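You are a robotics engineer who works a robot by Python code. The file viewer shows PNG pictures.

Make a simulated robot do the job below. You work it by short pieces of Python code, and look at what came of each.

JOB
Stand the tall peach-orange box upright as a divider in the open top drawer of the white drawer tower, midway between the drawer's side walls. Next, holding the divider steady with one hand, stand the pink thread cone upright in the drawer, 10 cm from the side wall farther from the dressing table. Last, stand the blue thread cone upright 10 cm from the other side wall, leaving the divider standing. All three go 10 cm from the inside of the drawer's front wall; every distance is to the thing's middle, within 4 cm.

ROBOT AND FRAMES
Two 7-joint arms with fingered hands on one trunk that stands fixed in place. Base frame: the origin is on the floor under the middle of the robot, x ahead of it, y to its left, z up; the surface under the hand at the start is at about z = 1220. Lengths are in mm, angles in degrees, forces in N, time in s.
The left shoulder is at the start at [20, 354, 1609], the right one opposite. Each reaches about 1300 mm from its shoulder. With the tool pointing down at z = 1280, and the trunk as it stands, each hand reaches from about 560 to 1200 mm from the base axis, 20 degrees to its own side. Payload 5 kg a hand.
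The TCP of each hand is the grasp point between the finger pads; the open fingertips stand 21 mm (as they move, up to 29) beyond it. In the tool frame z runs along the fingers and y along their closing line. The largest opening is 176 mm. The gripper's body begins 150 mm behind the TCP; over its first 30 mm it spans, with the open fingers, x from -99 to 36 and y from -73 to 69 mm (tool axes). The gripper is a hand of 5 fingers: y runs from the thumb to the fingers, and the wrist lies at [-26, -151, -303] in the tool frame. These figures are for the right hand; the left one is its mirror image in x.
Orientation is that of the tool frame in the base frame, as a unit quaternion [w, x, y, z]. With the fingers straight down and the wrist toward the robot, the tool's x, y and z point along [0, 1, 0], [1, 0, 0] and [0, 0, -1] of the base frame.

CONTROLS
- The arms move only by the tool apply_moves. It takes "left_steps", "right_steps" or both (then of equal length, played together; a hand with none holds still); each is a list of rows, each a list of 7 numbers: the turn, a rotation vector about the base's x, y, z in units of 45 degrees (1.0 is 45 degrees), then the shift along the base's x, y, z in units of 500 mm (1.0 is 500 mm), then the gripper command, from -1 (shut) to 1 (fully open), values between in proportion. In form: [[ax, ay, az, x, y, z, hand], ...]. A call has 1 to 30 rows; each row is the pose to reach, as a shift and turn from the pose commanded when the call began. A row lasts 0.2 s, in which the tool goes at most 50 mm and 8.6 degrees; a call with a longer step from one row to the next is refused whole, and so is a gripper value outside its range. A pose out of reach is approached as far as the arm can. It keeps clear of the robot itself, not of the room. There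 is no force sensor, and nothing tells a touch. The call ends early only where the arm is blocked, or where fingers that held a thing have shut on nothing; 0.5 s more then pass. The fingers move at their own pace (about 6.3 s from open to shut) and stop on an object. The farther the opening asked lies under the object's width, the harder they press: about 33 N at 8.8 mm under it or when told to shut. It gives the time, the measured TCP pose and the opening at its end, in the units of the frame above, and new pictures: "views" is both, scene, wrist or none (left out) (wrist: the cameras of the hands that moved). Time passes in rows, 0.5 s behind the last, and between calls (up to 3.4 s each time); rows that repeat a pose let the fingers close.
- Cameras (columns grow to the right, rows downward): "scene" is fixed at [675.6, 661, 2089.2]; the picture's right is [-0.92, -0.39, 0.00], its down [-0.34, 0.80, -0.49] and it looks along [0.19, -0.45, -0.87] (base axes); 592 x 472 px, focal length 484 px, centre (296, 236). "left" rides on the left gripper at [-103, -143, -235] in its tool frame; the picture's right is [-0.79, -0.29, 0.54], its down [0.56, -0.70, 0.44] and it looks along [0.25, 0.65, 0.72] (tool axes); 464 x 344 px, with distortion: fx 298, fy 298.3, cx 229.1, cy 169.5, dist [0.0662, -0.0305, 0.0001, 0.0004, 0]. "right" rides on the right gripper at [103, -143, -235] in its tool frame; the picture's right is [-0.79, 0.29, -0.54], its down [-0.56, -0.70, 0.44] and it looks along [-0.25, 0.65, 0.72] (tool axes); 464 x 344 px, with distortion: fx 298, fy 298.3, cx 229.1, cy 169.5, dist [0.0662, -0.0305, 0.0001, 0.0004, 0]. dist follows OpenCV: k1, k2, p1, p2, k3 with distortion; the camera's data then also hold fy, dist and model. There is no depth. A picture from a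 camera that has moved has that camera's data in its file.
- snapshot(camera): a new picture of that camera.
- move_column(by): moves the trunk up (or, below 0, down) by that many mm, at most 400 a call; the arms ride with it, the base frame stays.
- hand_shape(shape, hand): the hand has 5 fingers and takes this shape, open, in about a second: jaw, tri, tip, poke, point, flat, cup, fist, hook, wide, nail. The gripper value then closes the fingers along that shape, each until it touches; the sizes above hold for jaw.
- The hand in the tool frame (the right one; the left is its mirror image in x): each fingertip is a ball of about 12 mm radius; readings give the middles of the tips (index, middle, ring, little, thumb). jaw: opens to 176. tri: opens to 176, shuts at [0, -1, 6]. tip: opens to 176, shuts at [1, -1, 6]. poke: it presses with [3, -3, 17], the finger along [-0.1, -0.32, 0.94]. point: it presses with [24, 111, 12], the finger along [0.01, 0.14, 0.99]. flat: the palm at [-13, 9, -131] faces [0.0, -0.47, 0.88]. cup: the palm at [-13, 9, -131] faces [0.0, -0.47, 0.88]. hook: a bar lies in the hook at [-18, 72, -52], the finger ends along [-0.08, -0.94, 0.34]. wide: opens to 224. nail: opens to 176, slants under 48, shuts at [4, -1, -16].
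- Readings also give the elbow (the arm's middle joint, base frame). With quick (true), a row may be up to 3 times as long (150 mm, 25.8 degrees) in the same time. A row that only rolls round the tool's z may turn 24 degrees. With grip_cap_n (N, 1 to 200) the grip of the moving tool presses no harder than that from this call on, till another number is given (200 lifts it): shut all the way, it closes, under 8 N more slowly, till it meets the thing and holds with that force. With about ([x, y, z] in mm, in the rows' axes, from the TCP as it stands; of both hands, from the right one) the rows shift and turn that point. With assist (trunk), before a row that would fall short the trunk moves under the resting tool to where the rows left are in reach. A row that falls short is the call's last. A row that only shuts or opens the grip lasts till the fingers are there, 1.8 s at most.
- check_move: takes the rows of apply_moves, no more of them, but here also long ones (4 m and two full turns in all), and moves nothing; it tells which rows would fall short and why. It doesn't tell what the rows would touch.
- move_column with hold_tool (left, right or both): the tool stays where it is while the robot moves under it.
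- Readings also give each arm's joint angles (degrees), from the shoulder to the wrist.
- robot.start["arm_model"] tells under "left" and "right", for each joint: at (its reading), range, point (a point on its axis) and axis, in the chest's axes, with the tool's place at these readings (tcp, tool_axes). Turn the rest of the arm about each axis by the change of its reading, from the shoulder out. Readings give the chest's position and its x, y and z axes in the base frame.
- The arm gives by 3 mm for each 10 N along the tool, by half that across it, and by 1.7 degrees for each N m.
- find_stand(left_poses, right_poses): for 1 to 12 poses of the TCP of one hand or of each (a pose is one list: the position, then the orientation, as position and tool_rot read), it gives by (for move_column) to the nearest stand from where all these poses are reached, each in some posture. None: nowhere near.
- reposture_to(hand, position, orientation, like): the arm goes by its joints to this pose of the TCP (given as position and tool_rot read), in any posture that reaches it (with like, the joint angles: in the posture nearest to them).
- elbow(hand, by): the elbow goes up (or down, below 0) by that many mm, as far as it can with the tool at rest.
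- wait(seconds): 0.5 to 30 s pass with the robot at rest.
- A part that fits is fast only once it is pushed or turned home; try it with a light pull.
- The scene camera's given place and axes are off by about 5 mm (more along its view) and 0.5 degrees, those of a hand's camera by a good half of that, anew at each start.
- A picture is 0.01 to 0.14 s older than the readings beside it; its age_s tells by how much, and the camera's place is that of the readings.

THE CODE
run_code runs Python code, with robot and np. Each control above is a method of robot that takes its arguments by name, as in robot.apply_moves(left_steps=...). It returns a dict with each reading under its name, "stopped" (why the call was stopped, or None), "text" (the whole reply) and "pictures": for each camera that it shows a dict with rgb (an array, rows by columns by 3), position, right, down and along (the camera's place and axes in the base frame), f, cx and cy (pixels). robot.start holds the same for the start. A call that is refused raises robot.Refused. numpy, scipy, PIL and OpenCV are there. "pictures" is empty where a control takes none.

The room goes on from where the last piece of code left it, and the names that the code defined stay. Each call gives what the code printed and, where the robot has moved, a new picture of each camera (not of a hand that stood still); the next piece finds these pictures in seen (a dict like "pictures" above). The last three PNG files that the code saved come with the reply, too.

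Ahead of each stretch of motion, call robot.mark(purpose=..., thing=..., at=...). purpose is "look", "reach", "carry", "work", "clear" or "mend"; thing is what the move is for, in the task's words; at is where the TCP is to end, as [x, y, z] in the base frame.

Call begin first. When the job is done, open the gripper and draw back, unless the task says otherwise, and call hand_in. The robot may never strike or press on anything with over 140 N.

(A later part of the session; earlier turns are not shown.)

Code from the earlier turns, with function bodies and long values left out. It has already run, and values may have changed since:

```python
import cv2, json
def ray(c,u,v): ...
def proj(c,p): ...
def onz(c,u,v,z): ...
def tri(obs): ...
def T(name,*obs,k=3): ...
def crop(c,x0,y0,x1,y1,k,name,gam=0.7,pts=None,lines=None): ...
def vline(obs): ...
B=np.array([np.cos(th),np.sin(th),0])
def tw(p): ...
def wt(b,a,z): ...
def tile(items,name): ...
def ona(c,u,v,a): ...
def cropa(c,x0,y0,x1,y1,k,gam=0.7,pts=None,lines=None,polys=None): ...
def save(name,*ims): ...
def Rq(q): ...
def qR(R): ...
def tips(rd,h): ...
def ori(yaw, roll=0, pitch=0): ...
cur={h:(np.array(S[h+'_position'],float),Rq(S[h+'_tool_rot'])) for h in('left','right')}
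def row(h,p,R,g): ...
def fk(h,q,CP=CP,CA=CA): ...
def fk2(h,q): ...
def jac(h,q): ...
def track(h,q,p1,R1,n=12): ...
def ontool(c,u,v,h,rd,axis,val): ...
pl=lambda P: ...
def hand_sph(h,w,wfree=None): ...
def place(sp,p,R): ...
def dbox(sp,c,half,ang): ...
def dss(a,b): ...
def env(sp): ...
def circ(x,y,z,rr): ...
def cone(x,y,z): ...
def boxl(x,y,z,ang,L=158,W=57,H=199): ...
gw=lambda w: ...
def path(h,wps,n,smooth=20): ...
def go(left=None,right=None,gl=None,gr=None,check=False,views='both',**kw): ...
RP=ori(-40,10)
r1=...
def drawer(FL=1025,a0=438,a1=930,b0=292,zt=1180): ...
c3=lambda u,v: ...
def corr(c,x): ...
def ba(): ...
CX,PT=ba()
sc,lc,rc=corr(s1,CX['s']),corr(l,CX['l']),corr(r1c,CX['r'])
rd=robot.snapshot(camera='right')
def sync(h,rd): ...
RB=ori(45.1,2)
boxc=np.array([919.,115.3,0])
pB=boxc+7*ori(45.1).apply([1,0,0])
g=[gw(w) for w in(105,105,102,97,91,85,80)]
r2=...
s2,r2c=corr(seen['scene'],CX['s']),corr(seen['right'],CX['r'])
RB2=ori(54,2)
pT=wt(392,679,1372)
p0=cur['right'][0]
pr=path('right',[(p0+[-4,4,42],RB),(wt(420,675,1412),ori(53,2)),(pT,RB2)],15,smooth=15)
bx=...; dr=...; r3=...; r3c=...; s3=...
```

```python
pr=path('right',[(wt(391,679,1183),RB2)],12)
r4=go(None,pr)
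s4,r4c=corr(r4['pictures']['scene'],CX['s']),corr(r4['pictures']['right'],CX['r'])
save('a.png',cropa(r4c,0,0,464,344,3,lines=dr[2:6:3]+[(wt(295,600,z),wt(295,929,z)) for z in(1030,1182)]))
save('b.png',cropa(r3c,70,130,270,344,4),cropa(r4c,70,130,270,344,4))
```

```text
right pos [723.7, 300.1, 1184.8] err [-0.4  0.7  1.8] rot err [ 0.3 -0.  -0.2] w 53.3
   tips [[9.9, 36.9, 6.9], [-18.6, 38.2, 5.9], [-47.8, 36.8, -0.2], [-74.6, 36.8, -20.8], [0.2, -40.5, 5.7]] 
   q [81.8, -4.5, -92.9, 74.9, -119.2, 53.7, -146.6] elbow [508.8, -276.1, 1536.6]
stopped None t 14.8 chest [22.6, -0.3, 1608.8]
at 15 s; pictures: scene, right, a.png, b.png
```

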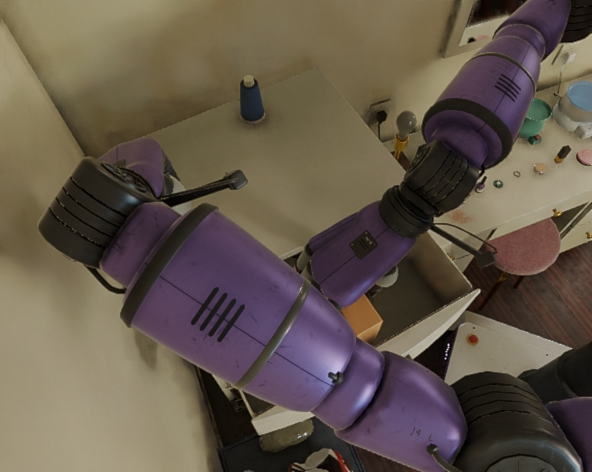

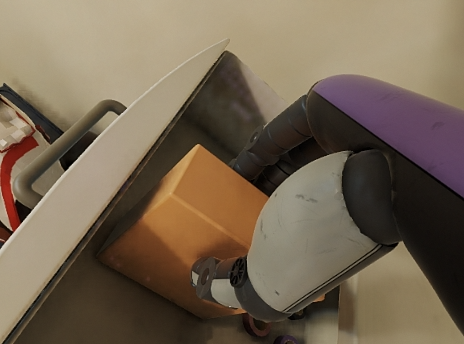

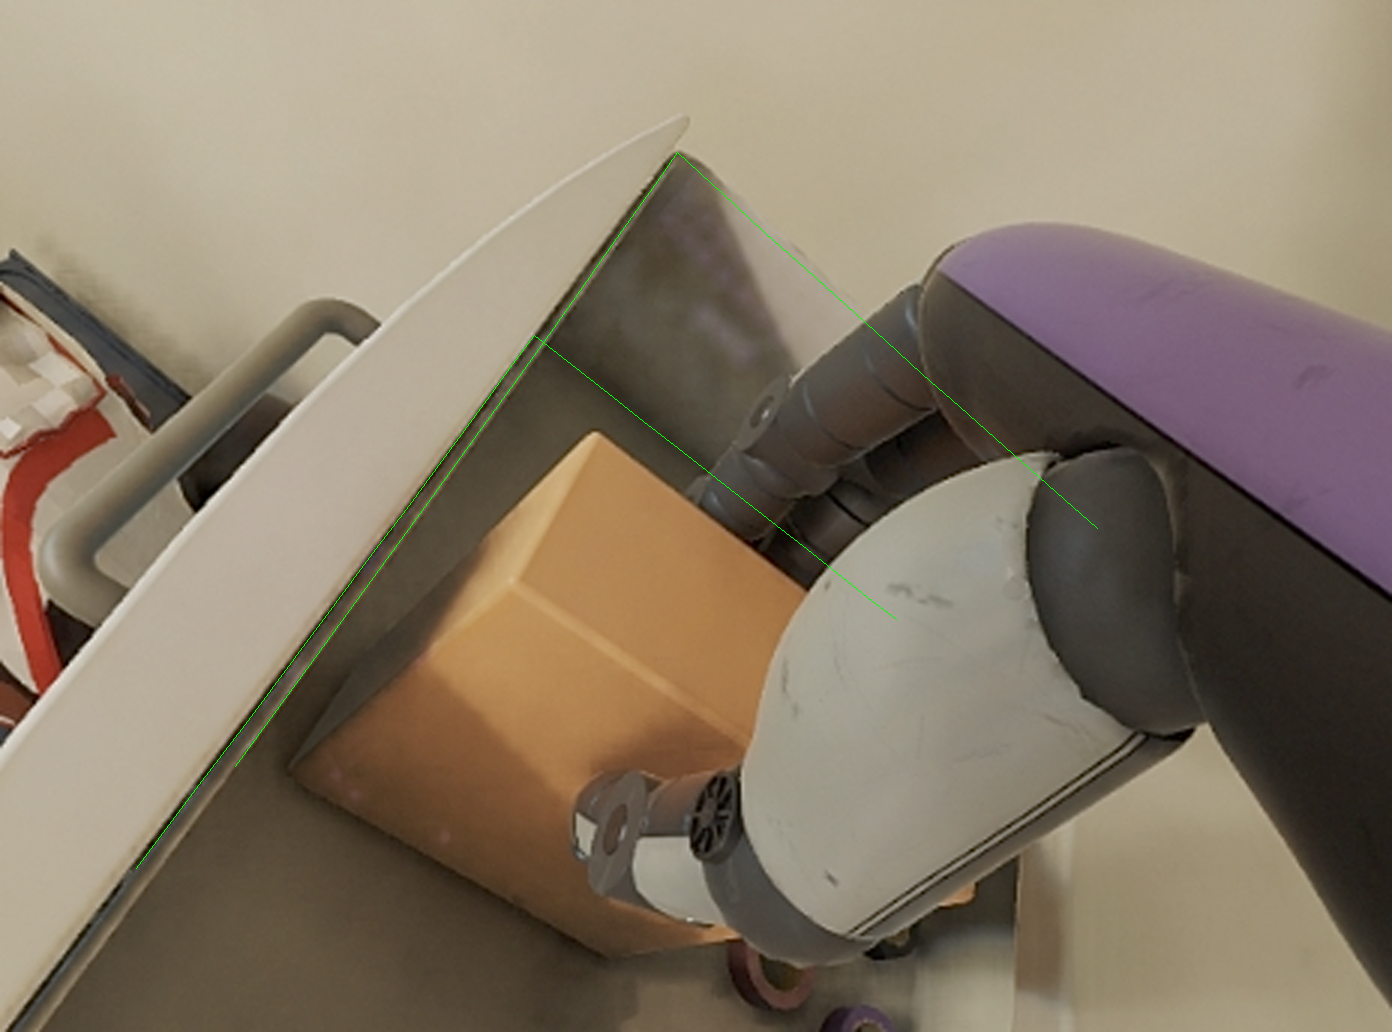

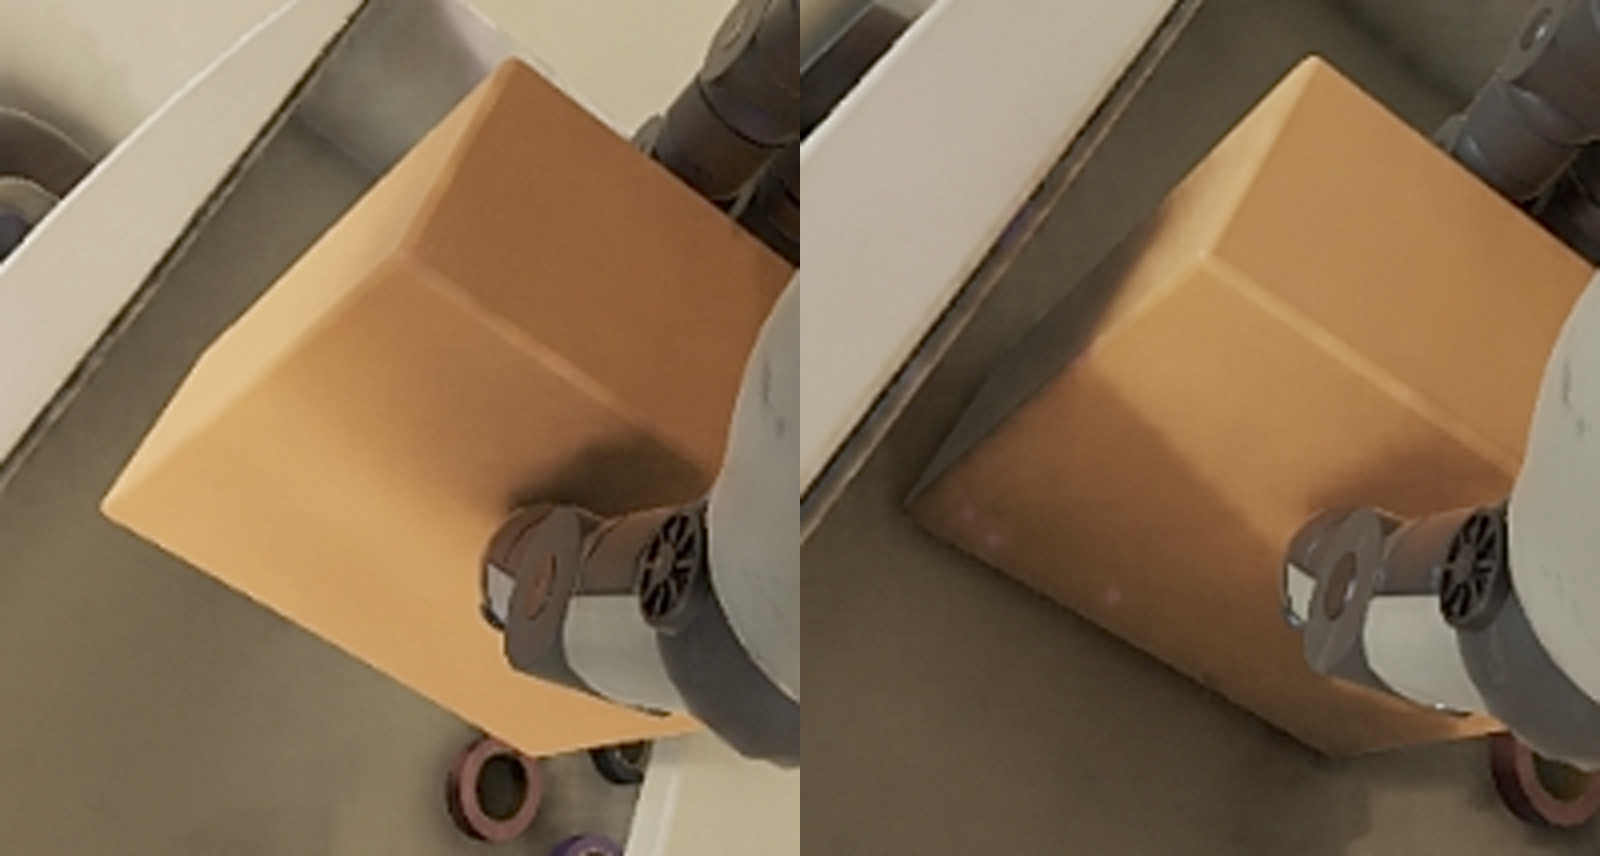

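```python
for n,u,v,x in [('mid pip outer',178,525,-30),('ring pip outer',158,440,-60),('little pip outer',170,325,-88),('index pip outer',270,570,0),('knuckle',250,280,-35)]:
    print(n,ontool(s3,250+u/4,130+v/4,'right',r3,0,x))
FL=1032
print(r4['left_position'],r4['left_tool_rot'])
rh=place(hand_sph('right',53),r4['right_position'],Rq(r4['right_tool_rot']))
cb=np.array(r4['right_position'])+5*B;print('box',tw(cb))
def clear(h,w,p,R,other=None):
    sp=place(hand_sph(h,w),p,R);e=env(sp)
    if other is not None: e['oh']=dss(sp,other)
    e['box']=dbox(sp,[cb[0],cb[1],FL+99],[79,29,99],-37.6)
    return {k:round(v) for k,v in e.items() if v<100}
for yaw,b,a in[(-55,400,831),(-58,400,832),(-62,400,833),(-66,400,835)]:
    print(yaw,b,a)
    for z in(1330,1280,1230,1180,1150,1113): print('  ',z,clear('left',62,wt(b,a,z),ori(yaw,10),rh))
sp=place(hand_sph('left',85),r4['left_position'],Rq(r4['left_tool_rot']))
a=cropa(s4,0,100,520,400,3)
for S_ in(sp,rh):
  for q,p in zip(proj(s4,S_[::3,:3]),S_[::3]):
    cv2.circle(a,(int(q[0]*3),int((q[1]-100)*3)),int(3*484*p[3]/((p[:3]-s4['position'])@s4['along'])),(0,255,0),1)
save('a.png',a)
```

```text
mid pip outer [-30.   98.9 -59.6]
ring pip outer [-60.   90.1 -71. ]
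little pip outer [-88.   68.5 -97.5]
index pip outer [ -0.   76.  -49.9]
knuckle [ -35.    72.  -204.5]
[1014.2, 342.9, 1391.6] [0.035, 0.903, 0.42, -0.084]
box [ 395.3  679.3 1184.8]
-55 400 831
   1330 {'oh': 43}
   1280 {'far': 100, 'top': 76, 'oh': 26, 'box': 96}
   1230 {'far': 57, 'front': 67, 'top': 44, 'oh': 16, 'box': 85}
   1180 {'far': 27, 'front': 54, 'top': 18, 'oh': 25, 'box': 85}
   1150 {'far': 26, 'front': 54, 'top': 18, 'oh': 27, 'box': 85}
   1113 {'far': 17, 'front': 52, 'top': 28, 'oh': 21, 'box': 85}
-58 400 832
   1330 {'oh': 42}
   1280 {'top': 75, 'oh': 25, 'box': 95}
   1230 {'far': 59, 'front': 67, 'top': 43, 'oh': 14, 'box': 84}
   1180 {'far': 30, 'front': 54, 'top': 17, 'oh': 22, 'box': 82}
   1150 {'far': 29, 'front': 54, 'top': 17, 'oh': 25, 'box': 82}
   1113 {'far': 20, 'front': 53, 'top': 26, 'oh': 19, 'box': 82}
-62 400 833
   1330 {'wallS': 94, 'oh': 41}
   1280 {'top': 74, 'wallS': 94, 'oh': 23, 'box': 94}
   1230 {'far': 61, 'front': 68, 'top': 41, 'wallS': 94, 'oh': 11, 'box': 81}
   1180 {'far': 34, 'front': 56, 'top': 16, 'wallS': 94, 'oh': 18, 'box': 79}
   1150 {'far': 33, 'front': 56, 'top': 16, 'wallS': 94, 'oh': 22, 'box': 79}
   1113 {'far': 25, 'front': 56, 'top': 22, 'wallS': 94, 'oh': 17, 'box': 79}
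-66 400 835
   1330 {'wallS': 82, 'oh': 41}
   1280 {'top': 73, 'wallS': 82, 'oh': 23, 'box': 94}
   1230 {'far': 63, 'front': 69, 'top': 41, 'wallS': 82, 'oh': 10, 'box': 80}
   1180 {'far': 37, 'front': 57, 'top': 15, 'wallS': 82, 'oh': 15, 'box': 76}
   1150 {'far': 36, 'front': 57, 'top': 13, 'wallS': 82, 'oh': 19, 'box': 76}
   1113 {'far': 29, 'front': 57, 'top': 18, 'wallS': 82, 'oh': 15, 'box': 76}
at 15 s; pictures: a.png
```

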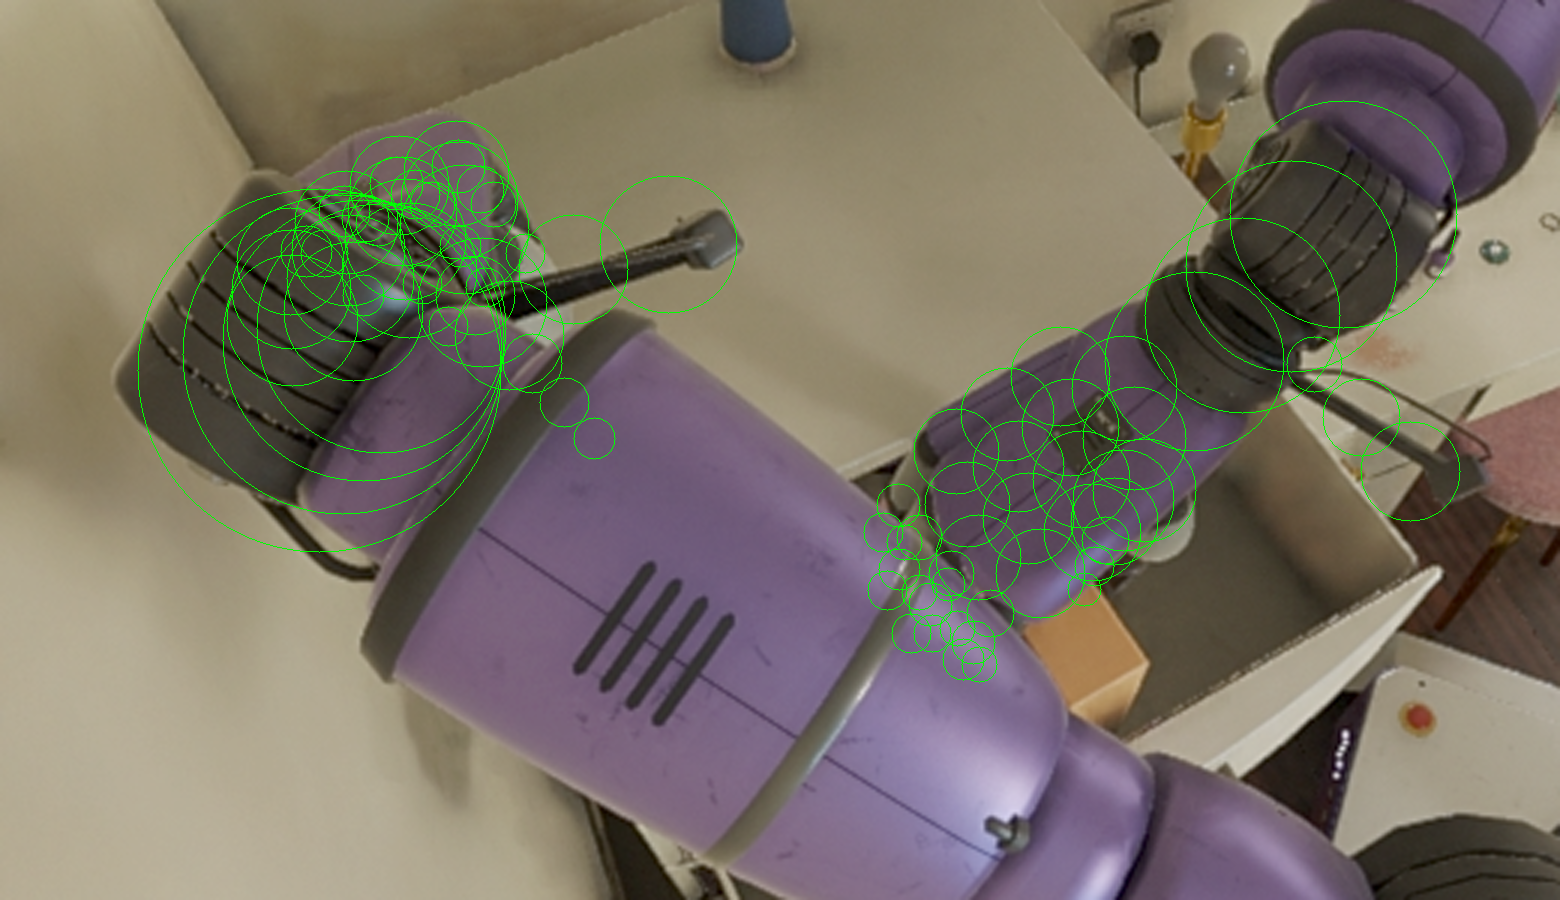

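```python
pk0=np.array([1021.6,346.5,1302.])
pP=pk0-2*ori(-40).apply([1,0,0])+1*ori(-40).apply([0,1,0])
cur['left']=((cur['left'][0]+np.array(r4['left_position']))/2,RP)
pl_=path('left',[(pP,RP)],7)
g=[gw(w) for w in(85,85,85,80,74,68,63)]
if go(pl_,None,g,check=True):
    robot.mark(purpose='reach',thing='pink thread cone',at=pP.tolist())
    r5=go(pl_,None,g)
    print(r5['right_position'],r5['right_gripper_width'])
    l5=corr(r5['pictures']['left'],CX['l'])
    pk=cone(1021.6,346.3,1221)
    save('a.png',cropa(l5,130,130,330,344,5,polys=pk,pts=tips(r5,'left')))
```

```text
every row is in reach
left pos [1021.3, 341.9, 1304.9] err [ 0.2 -2.4  2.9] rot err [ 0.   0.1 -0.4] w 61.4
   tips [[-10.6, 42.1, 7.1], [19.0, 43.6, 6.9], [47.8, 45.0, -0.2], [74.1, 48.8, -21.9], [-1.4, -39.0, 4.0]] 
   q [76.4, 23.1, -44.6, 40.5, 77.7, -76.5, -30.1] elbow [478.8, 526.1, 1524.1]
stopped None t 16.6 chest [22.5, -0.4, 1608.8]
[723.5, 300.0, 1184.9] 52.0
at 17 s; pictures: scene, left, a.png
```

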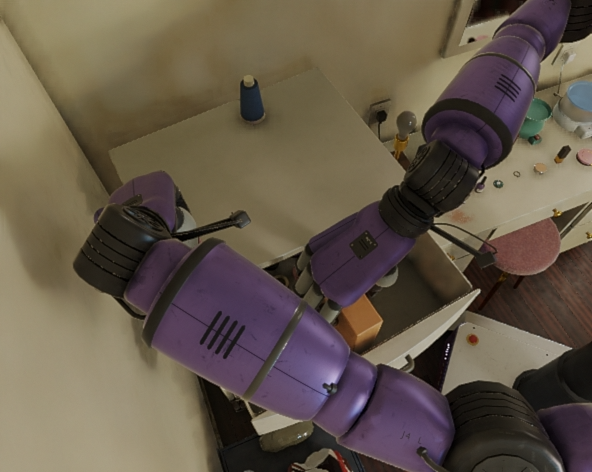

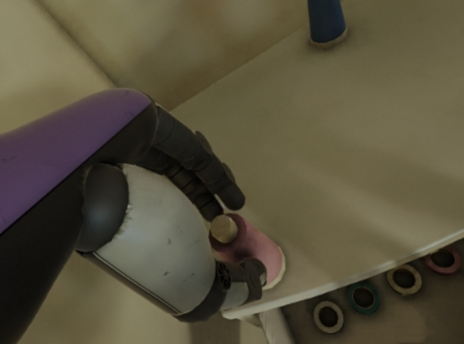

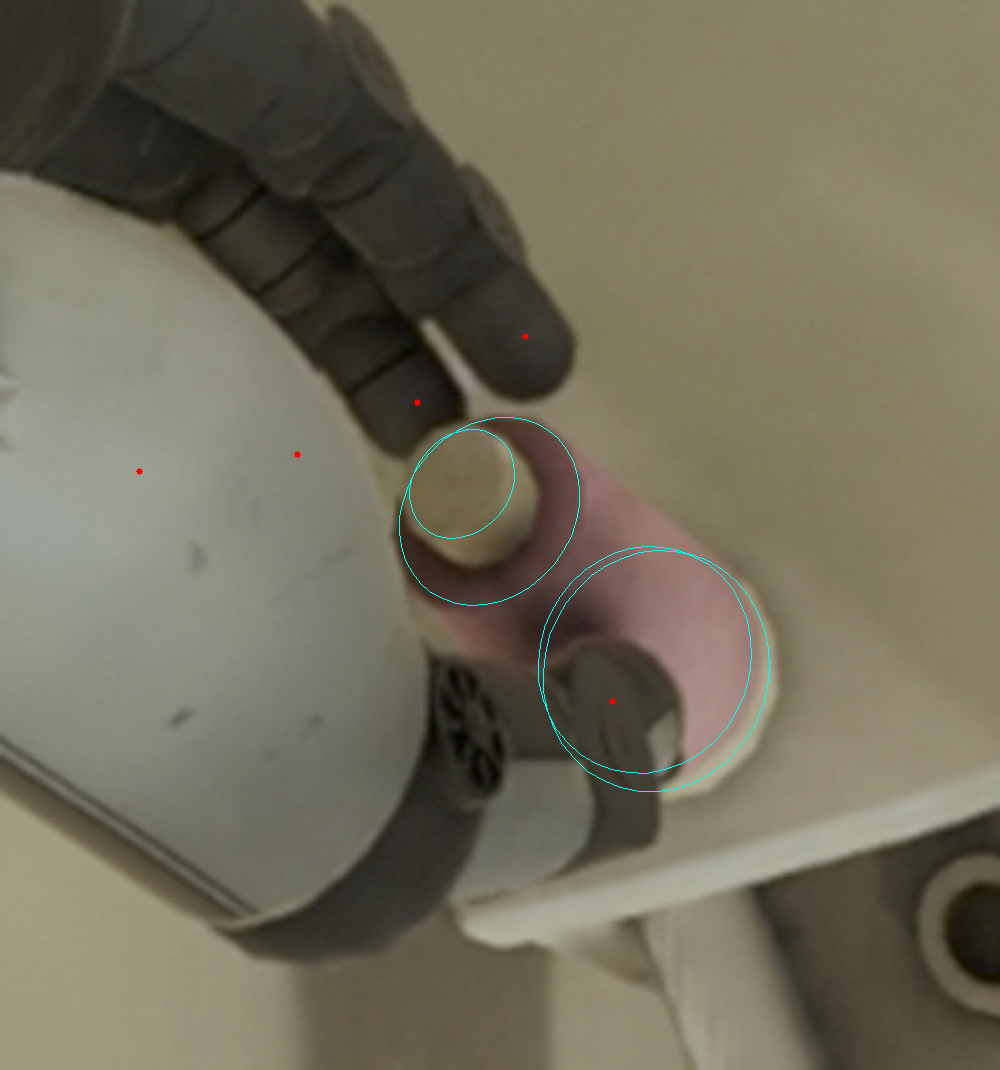

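```python
sync('left',r5)
pP2=cur['left'][0]-4*ori(-40).apply([0,1,0])+1*ori(-40).apply([1,0,0])+[0,0,-4]
r6=go([(pP2,RP),(pP2,RP)],None,[gw(63),-1],grip_cap_n=12)
l6=corr(r6['pictures']['left'],CX['l'])
save('a.png',cropa(l6,130,130,330,344,5,polys=pk,pts=tips(r6,'left')))
```

```text
left pos [1019.5, 345.5, 1298.7] err [ 0.6  0.3 -2.2] rot err [-0.   0.2 -0.1] w 35.3
   tips [[-11.1, 31.2, 6.9], [19.3, 30.1, 7.4], [47.7, 24.3, -0.4], [74.5, 28.7, -21.3], [-1.0, -32.0, 5.3]] 
   q [75.7, 23.6, -44.3, 41.0, 77.6, -76.3, -29.9] elbow [480.0, 529.4, 1515.1]
stopped None t 19.7 chest [22.5, -0.4, 1608.7]
at 20 s; pictures: scene, left, a.png
```

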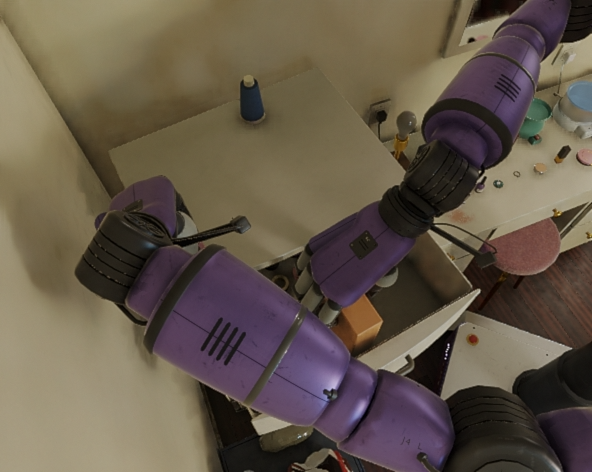

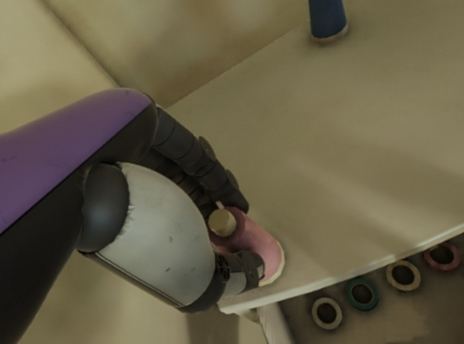

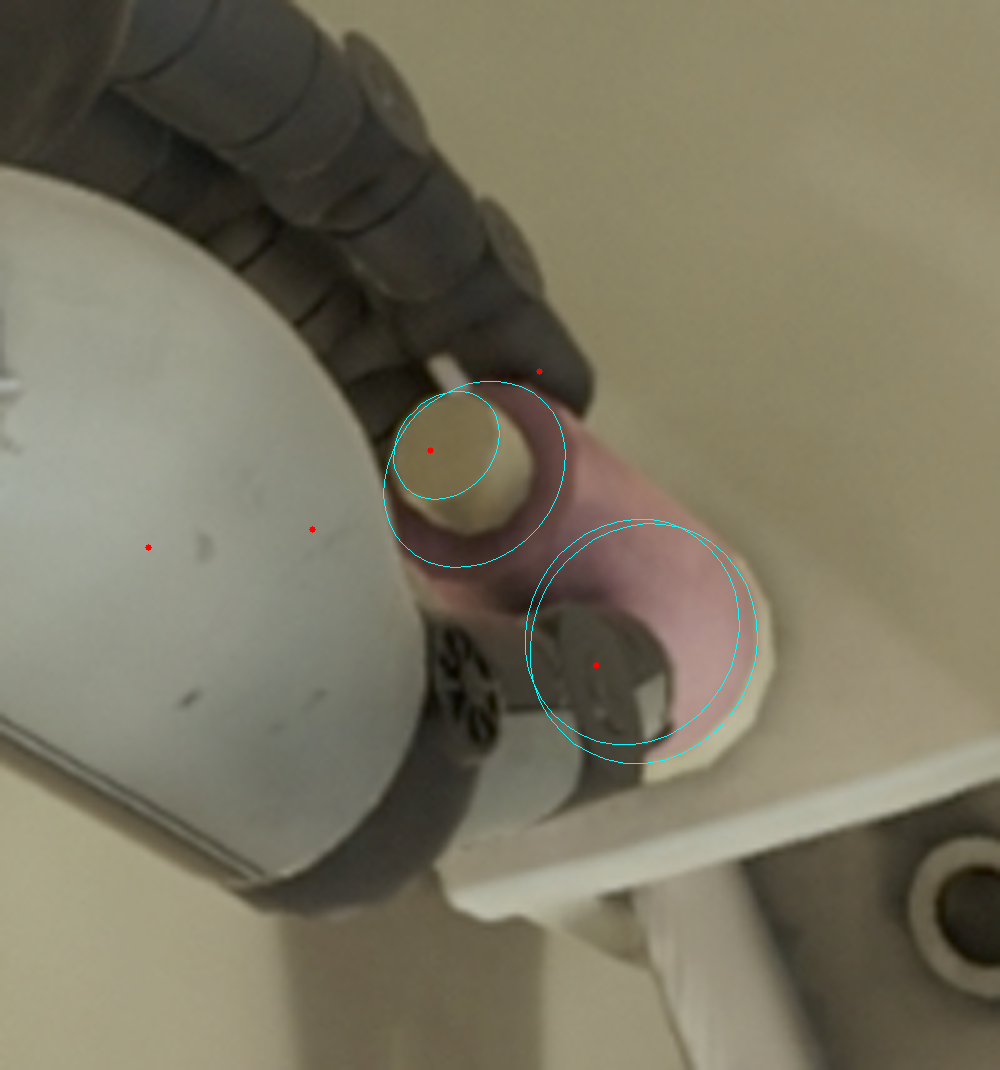

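```python
sync('left',r6);p0=cur['left'][0];RP2=ori(-57,10)
pl_=path('left',[(p0+[0,0,42],RP),(wt(440,852,1340),ori(-53,10)),(wt(397,845,1305),RP2),(wt(397,845,1245),RP2)],14,smooth=14)
for p,R in pl_[::2]+pl_[-1:]: print(tw(p),clear('left',38,p,R,rh))
if go(pl_+[(wt(398,832,1108),RP2)],None,check=True):
    robot.mark(purpose='carry',thing='pink thread cone',at=wt(398,831,1109).tolist())
    r7=go(pl_,None)
    print(r7['right_position'],r7['right_gripper_width'])
    l7=corr(r7['pictures']['left'],CX['l']);r7c=corr(robot.snapshot(camera='right')['pictures']['right'],CX['r'])
    c=np.array(r7['left_position']);pk2=cone(c[0],c[1],c[2]-78)
    save('a.png',cropa(l7,0,0,464,344,3,polys=pk2,lines=dr[2:6:3]))
    save('b.png',cropa(r7c,0,0,464,344,3,polys=pk2,lines=dr[2:6:3]))
```

```text
[ 596.9  895.8 1302.7] {'top': 61, 'wallS': 66}
[ 594.3  895.  1330.9] {'top': 89, 'wallS': 67}
[ 549.9  882.7 1340.5] {'top': 98, 'wallS': 76}
[ 482.9  864.  1340.2] {'top': 99, 'wallS': 87, 'oh': 93}
[ 420.8  848.9 1324.1] {'wallS': 95, 'oh': 62}
[ 397.2  845.  1279.9] {'far': 91, 'top': 83, 'wallS': 96, 'oh': 42}
[ 397.  845. 1249.] {'far': 66, 'front': 85, 'top': 63, 'wallS': 96, 'oh': 33}
[ 397.  845. 1245.] {'far': 63, 'front': 82, 'top': 61, 'wallS': 96, 'oh': 32}
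every row is in reach
left pos [830.8, 426.1, 1244.5] err [ 0.7 -1.2 -0.5] rot err [0.  0.3 0.1] w 35.3
   tips [[-8.9, 31.5, 6.8], [19.3, 30.1, 7.4], [47.7, 24.3, -0.4], [74.5, 28.7, -21.3], [0.2, -30.9, 5.4]] 
   q [57.3, 43.3, -38.4, 73.8, 89.0, -83.8, -35.8] elbow [354.9, 681.5, 1427.4]
stopped None t 23.0 chest [22.4, -0.1, 1608.8]
[723.6, 300.2, 1184.8] 52.0
at 23 s; pictures: scene, left, a.png, b.png
```

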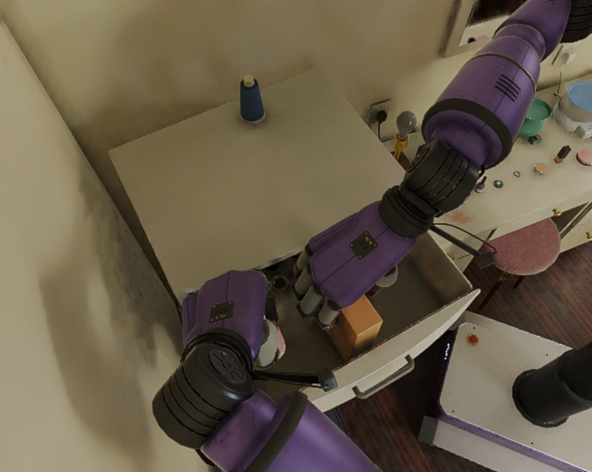

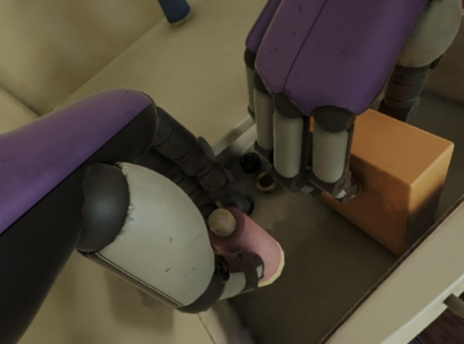

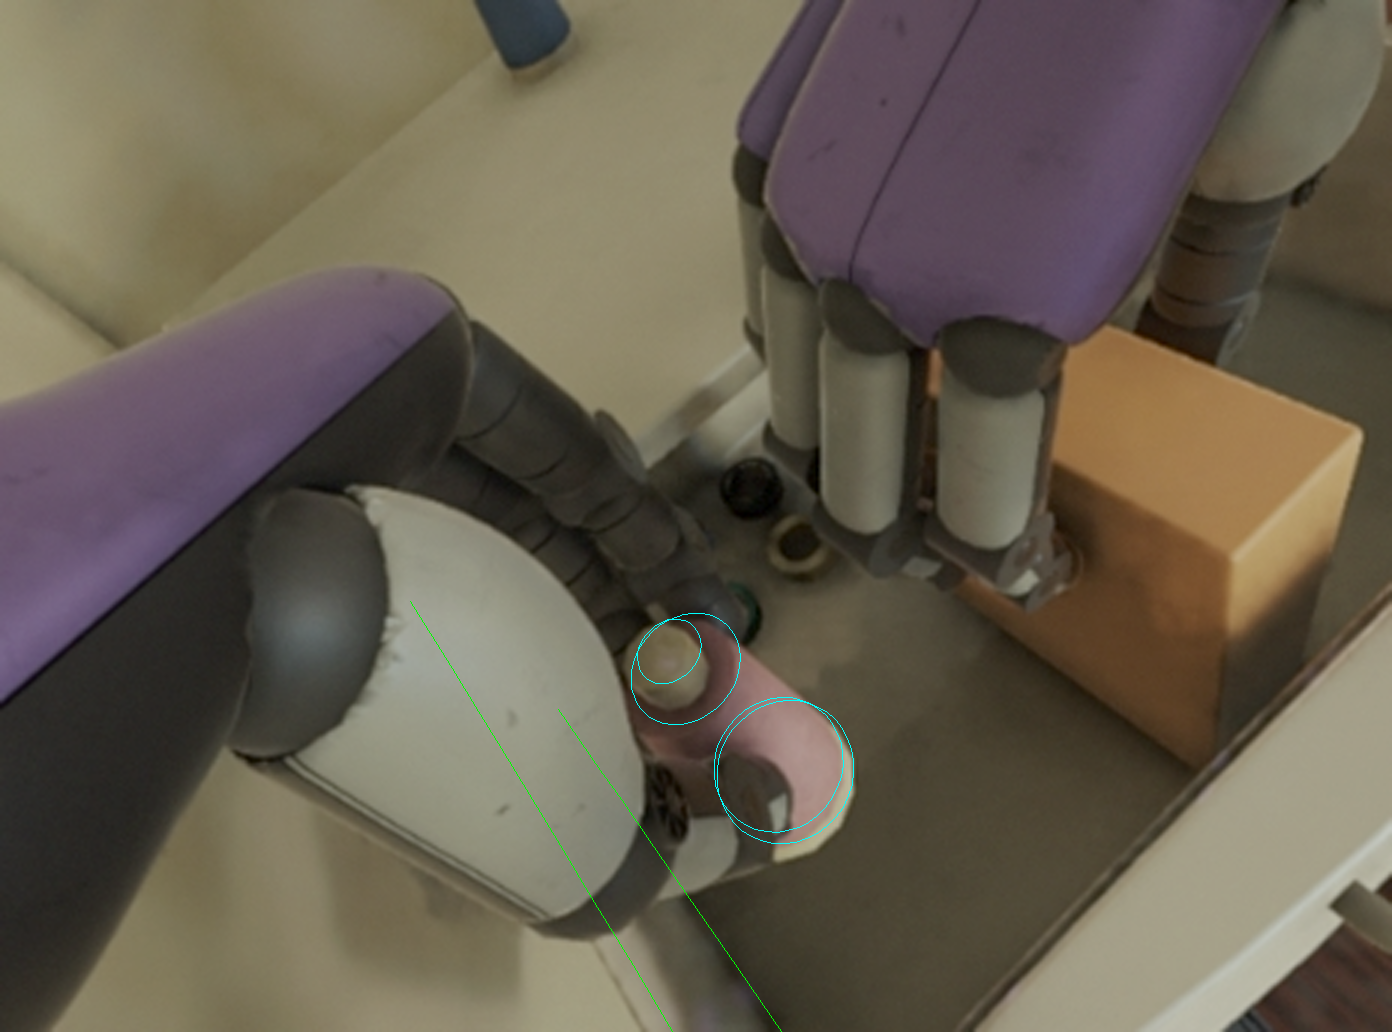

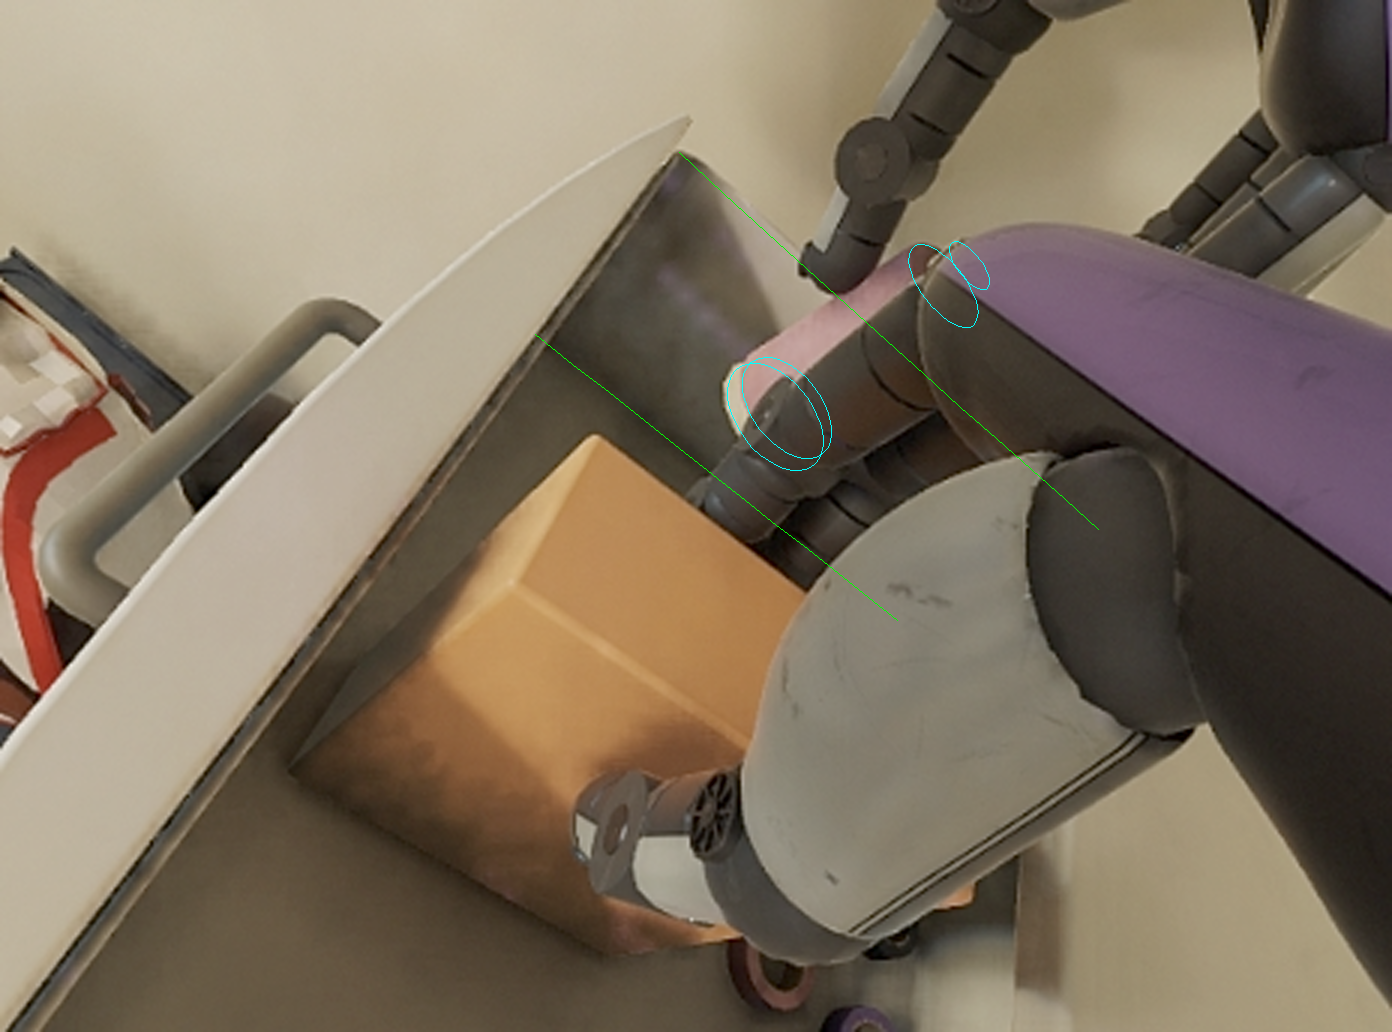

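```python
pl_=path('left',[(wt(397,831,1108.5),RP2)],10)
r8=go(pl_,None)
print(r8['right_position'],r8['right_gripper_width'],tw(r8['left_position']))
l8=corr(r8['pictures']['left'],CX['l']);r8c=corr(robot.snapshot(camera='right')['pictures']['right'],CX['r'])
c=np.array(r8['left_position']);pk2=cone(c[0],c[1],c[2]-78)
save('a.png',cropa(l7,170,170,330,330,5,gam=.55),cropa(l8,170,170,330,330,5,gam=.55))
save('b.png',cropa(r8c,0,0,464,344,3,polys=pk2))
save('c.png',cropa(r8['pictures']['scene'],140,200,420,440,5))
```

```text
left pos [822.7, 416.9, 1111.4] err [1.1 0.7 2.9] rot err [-0.2  0.   0. ] w 36.0
   tips [[-8.9, 31.5, 6.8], [19.3, 30.1, 7.4], [47.7, 24.3, -0.4], [74.5, 28.7, -21.3], [0.8, -32.8, 4.9]] 
   q [49.0, 41.6, -39.5, 71.4, 87.3, -75.5, -41.9] elbow [328.8, 667.0, 1376.4]
stopped None t 25.2 chest [21.8, 0.4, 1609.0]
[723.6, 300.0, 1184.6] 52.6 [ 397.4  832.3 1111.4]
at 25 s; pictures: scene, left, a.png, b.png, c.png
```

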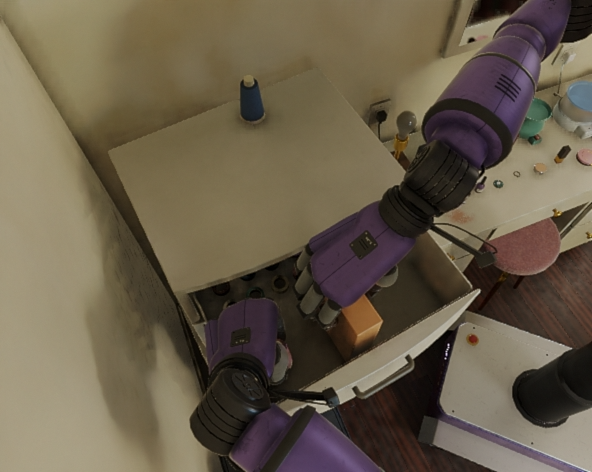

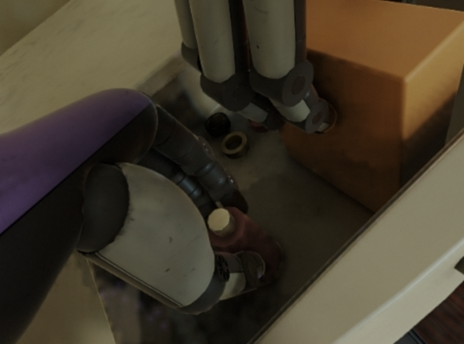

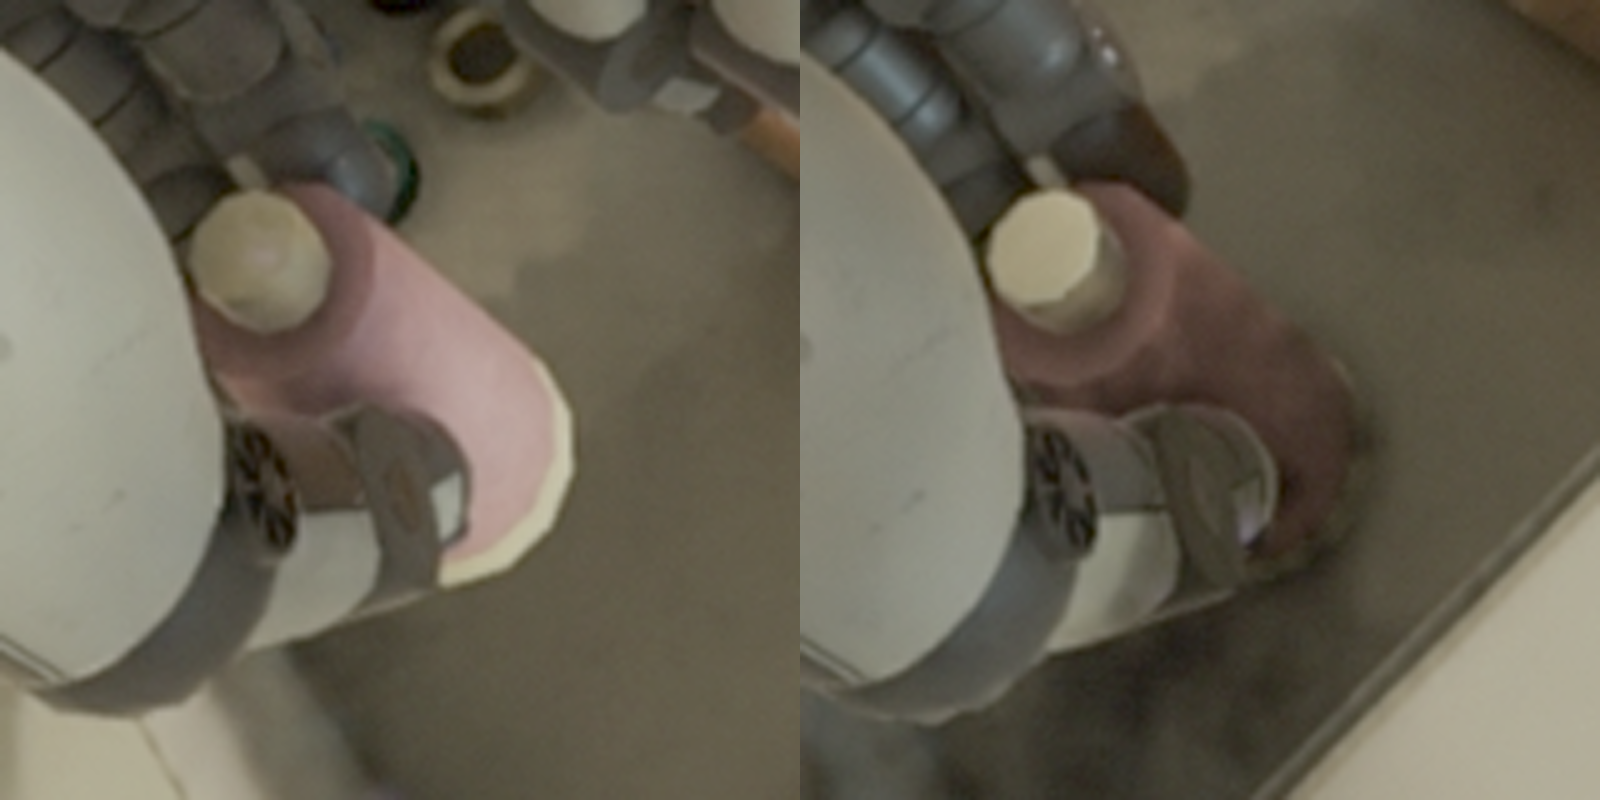

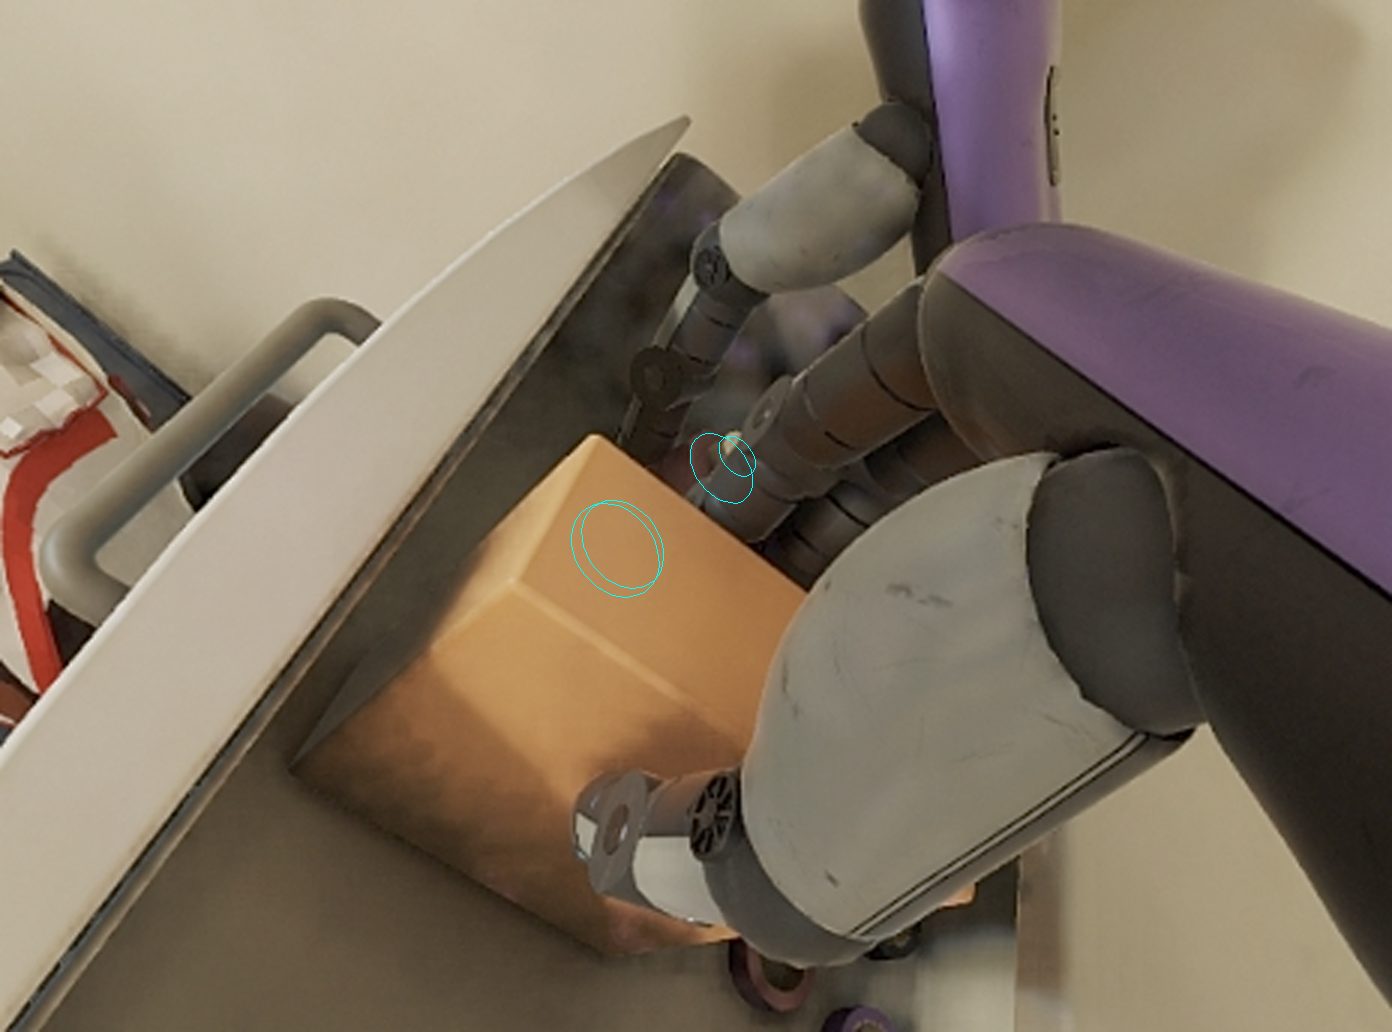

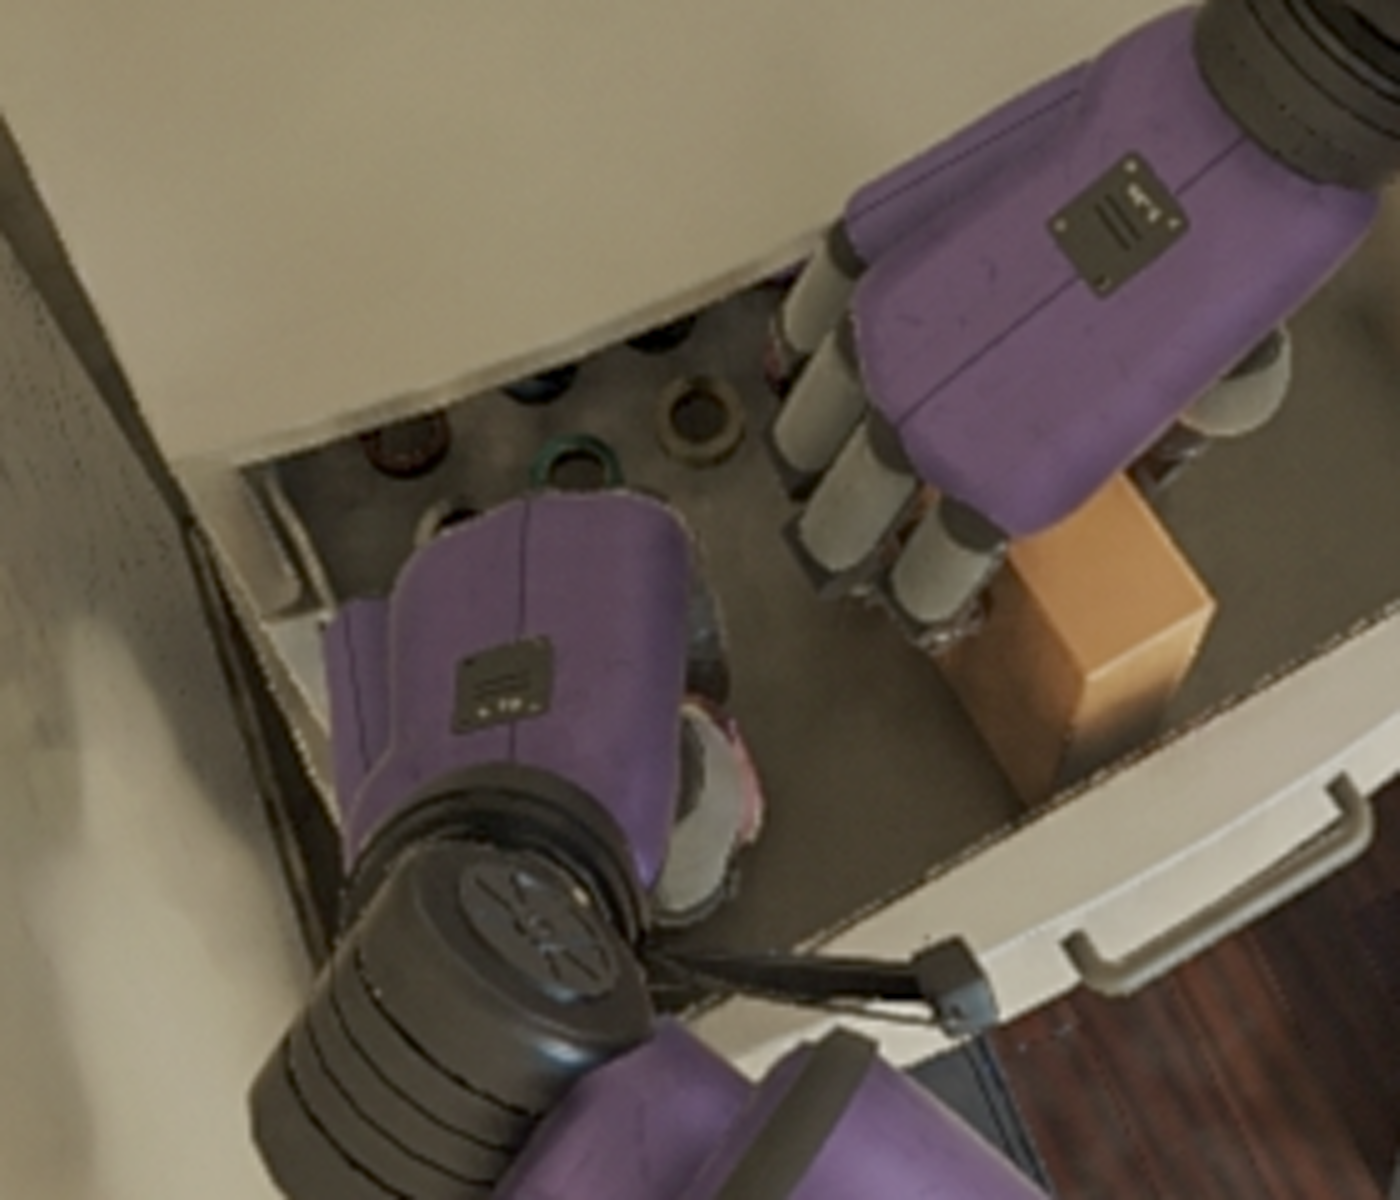

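```python
pH=wt(365,850,1370)
p0=cur['left'][0]
pl_=[(p0,RP2)]+path('left',[(wt(397,832,1165),RP2),(wt(394,846,1250),RP2),(pH,ori(-52,10))],11,smooth=12)
for p,R in pl_[::2]: print(tw(p),clear('left',68,p,R,rh))
if go(pl_,None,gw(68),check=True):
    robot.mark(purpose='clear',thing='pink thread cone',at=pH.tolist())
    r9=go(pl_,None,gw(68))
    l9=corr(r9['pictures']['left'],CX['l']);r9c=corr(robot.snapshot(camera='right')['pictures']['right'],CX['r']);s9=corr(r9['pictures']['scene'],CX['s'])
    save('a.png',cropa(l9,0,0,464,344,3,polys=pk2))
    save('b.png',cropa(r9c,0,0,464,344,3,polys=pk2))
```

```text
[ 397.   831.  1108.5] {'far': 19, 'front': 48, 'top': 29, 'oh': 18, 'box': 82}
[ 397.   831.4 1129.6] {'far': 26, 'front': 48, 'top': 23, 'oh': 22, 'box': 82}
[ 396.3  835.5 1186. ] {'far': 28, 'front': 48, 'top': 21, 'oh': 24, 'box': 86}
[ 391.5  846.1 1259.1] {'far': 75, 'front': 79, 'top': 65, 'wallS': 96, 'oh': 31}
[ 375.8  848.5 1325.4] {'oh': 60}
[ 366.3  849.8 1364.8] {'oh': 74}
every row is in reach
left pos [808.7, 450.4, 1367.1] err [ 0.9 -0.3 -2.9] rot err [ 0.2  0.3 -0.2] w 67.5
   tips [[-9.5, 45.9, 6.8], [20.0, 46.2, 7.4], [48.2, 46.7, 0.5], [75.0, 49.2, -21.2], [0.3, -48.6, 4.8]] 
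   q [63.1, 47.6, -36.2, 79.8, 90.8, -89.4, -25.4] elbow [348.0, 707.5, 1475.6]
stopped None t 29.1 chest [24.2, 0.4, 1608.1]
at 29 s; pictures: scene, left, a.png, b.png
```

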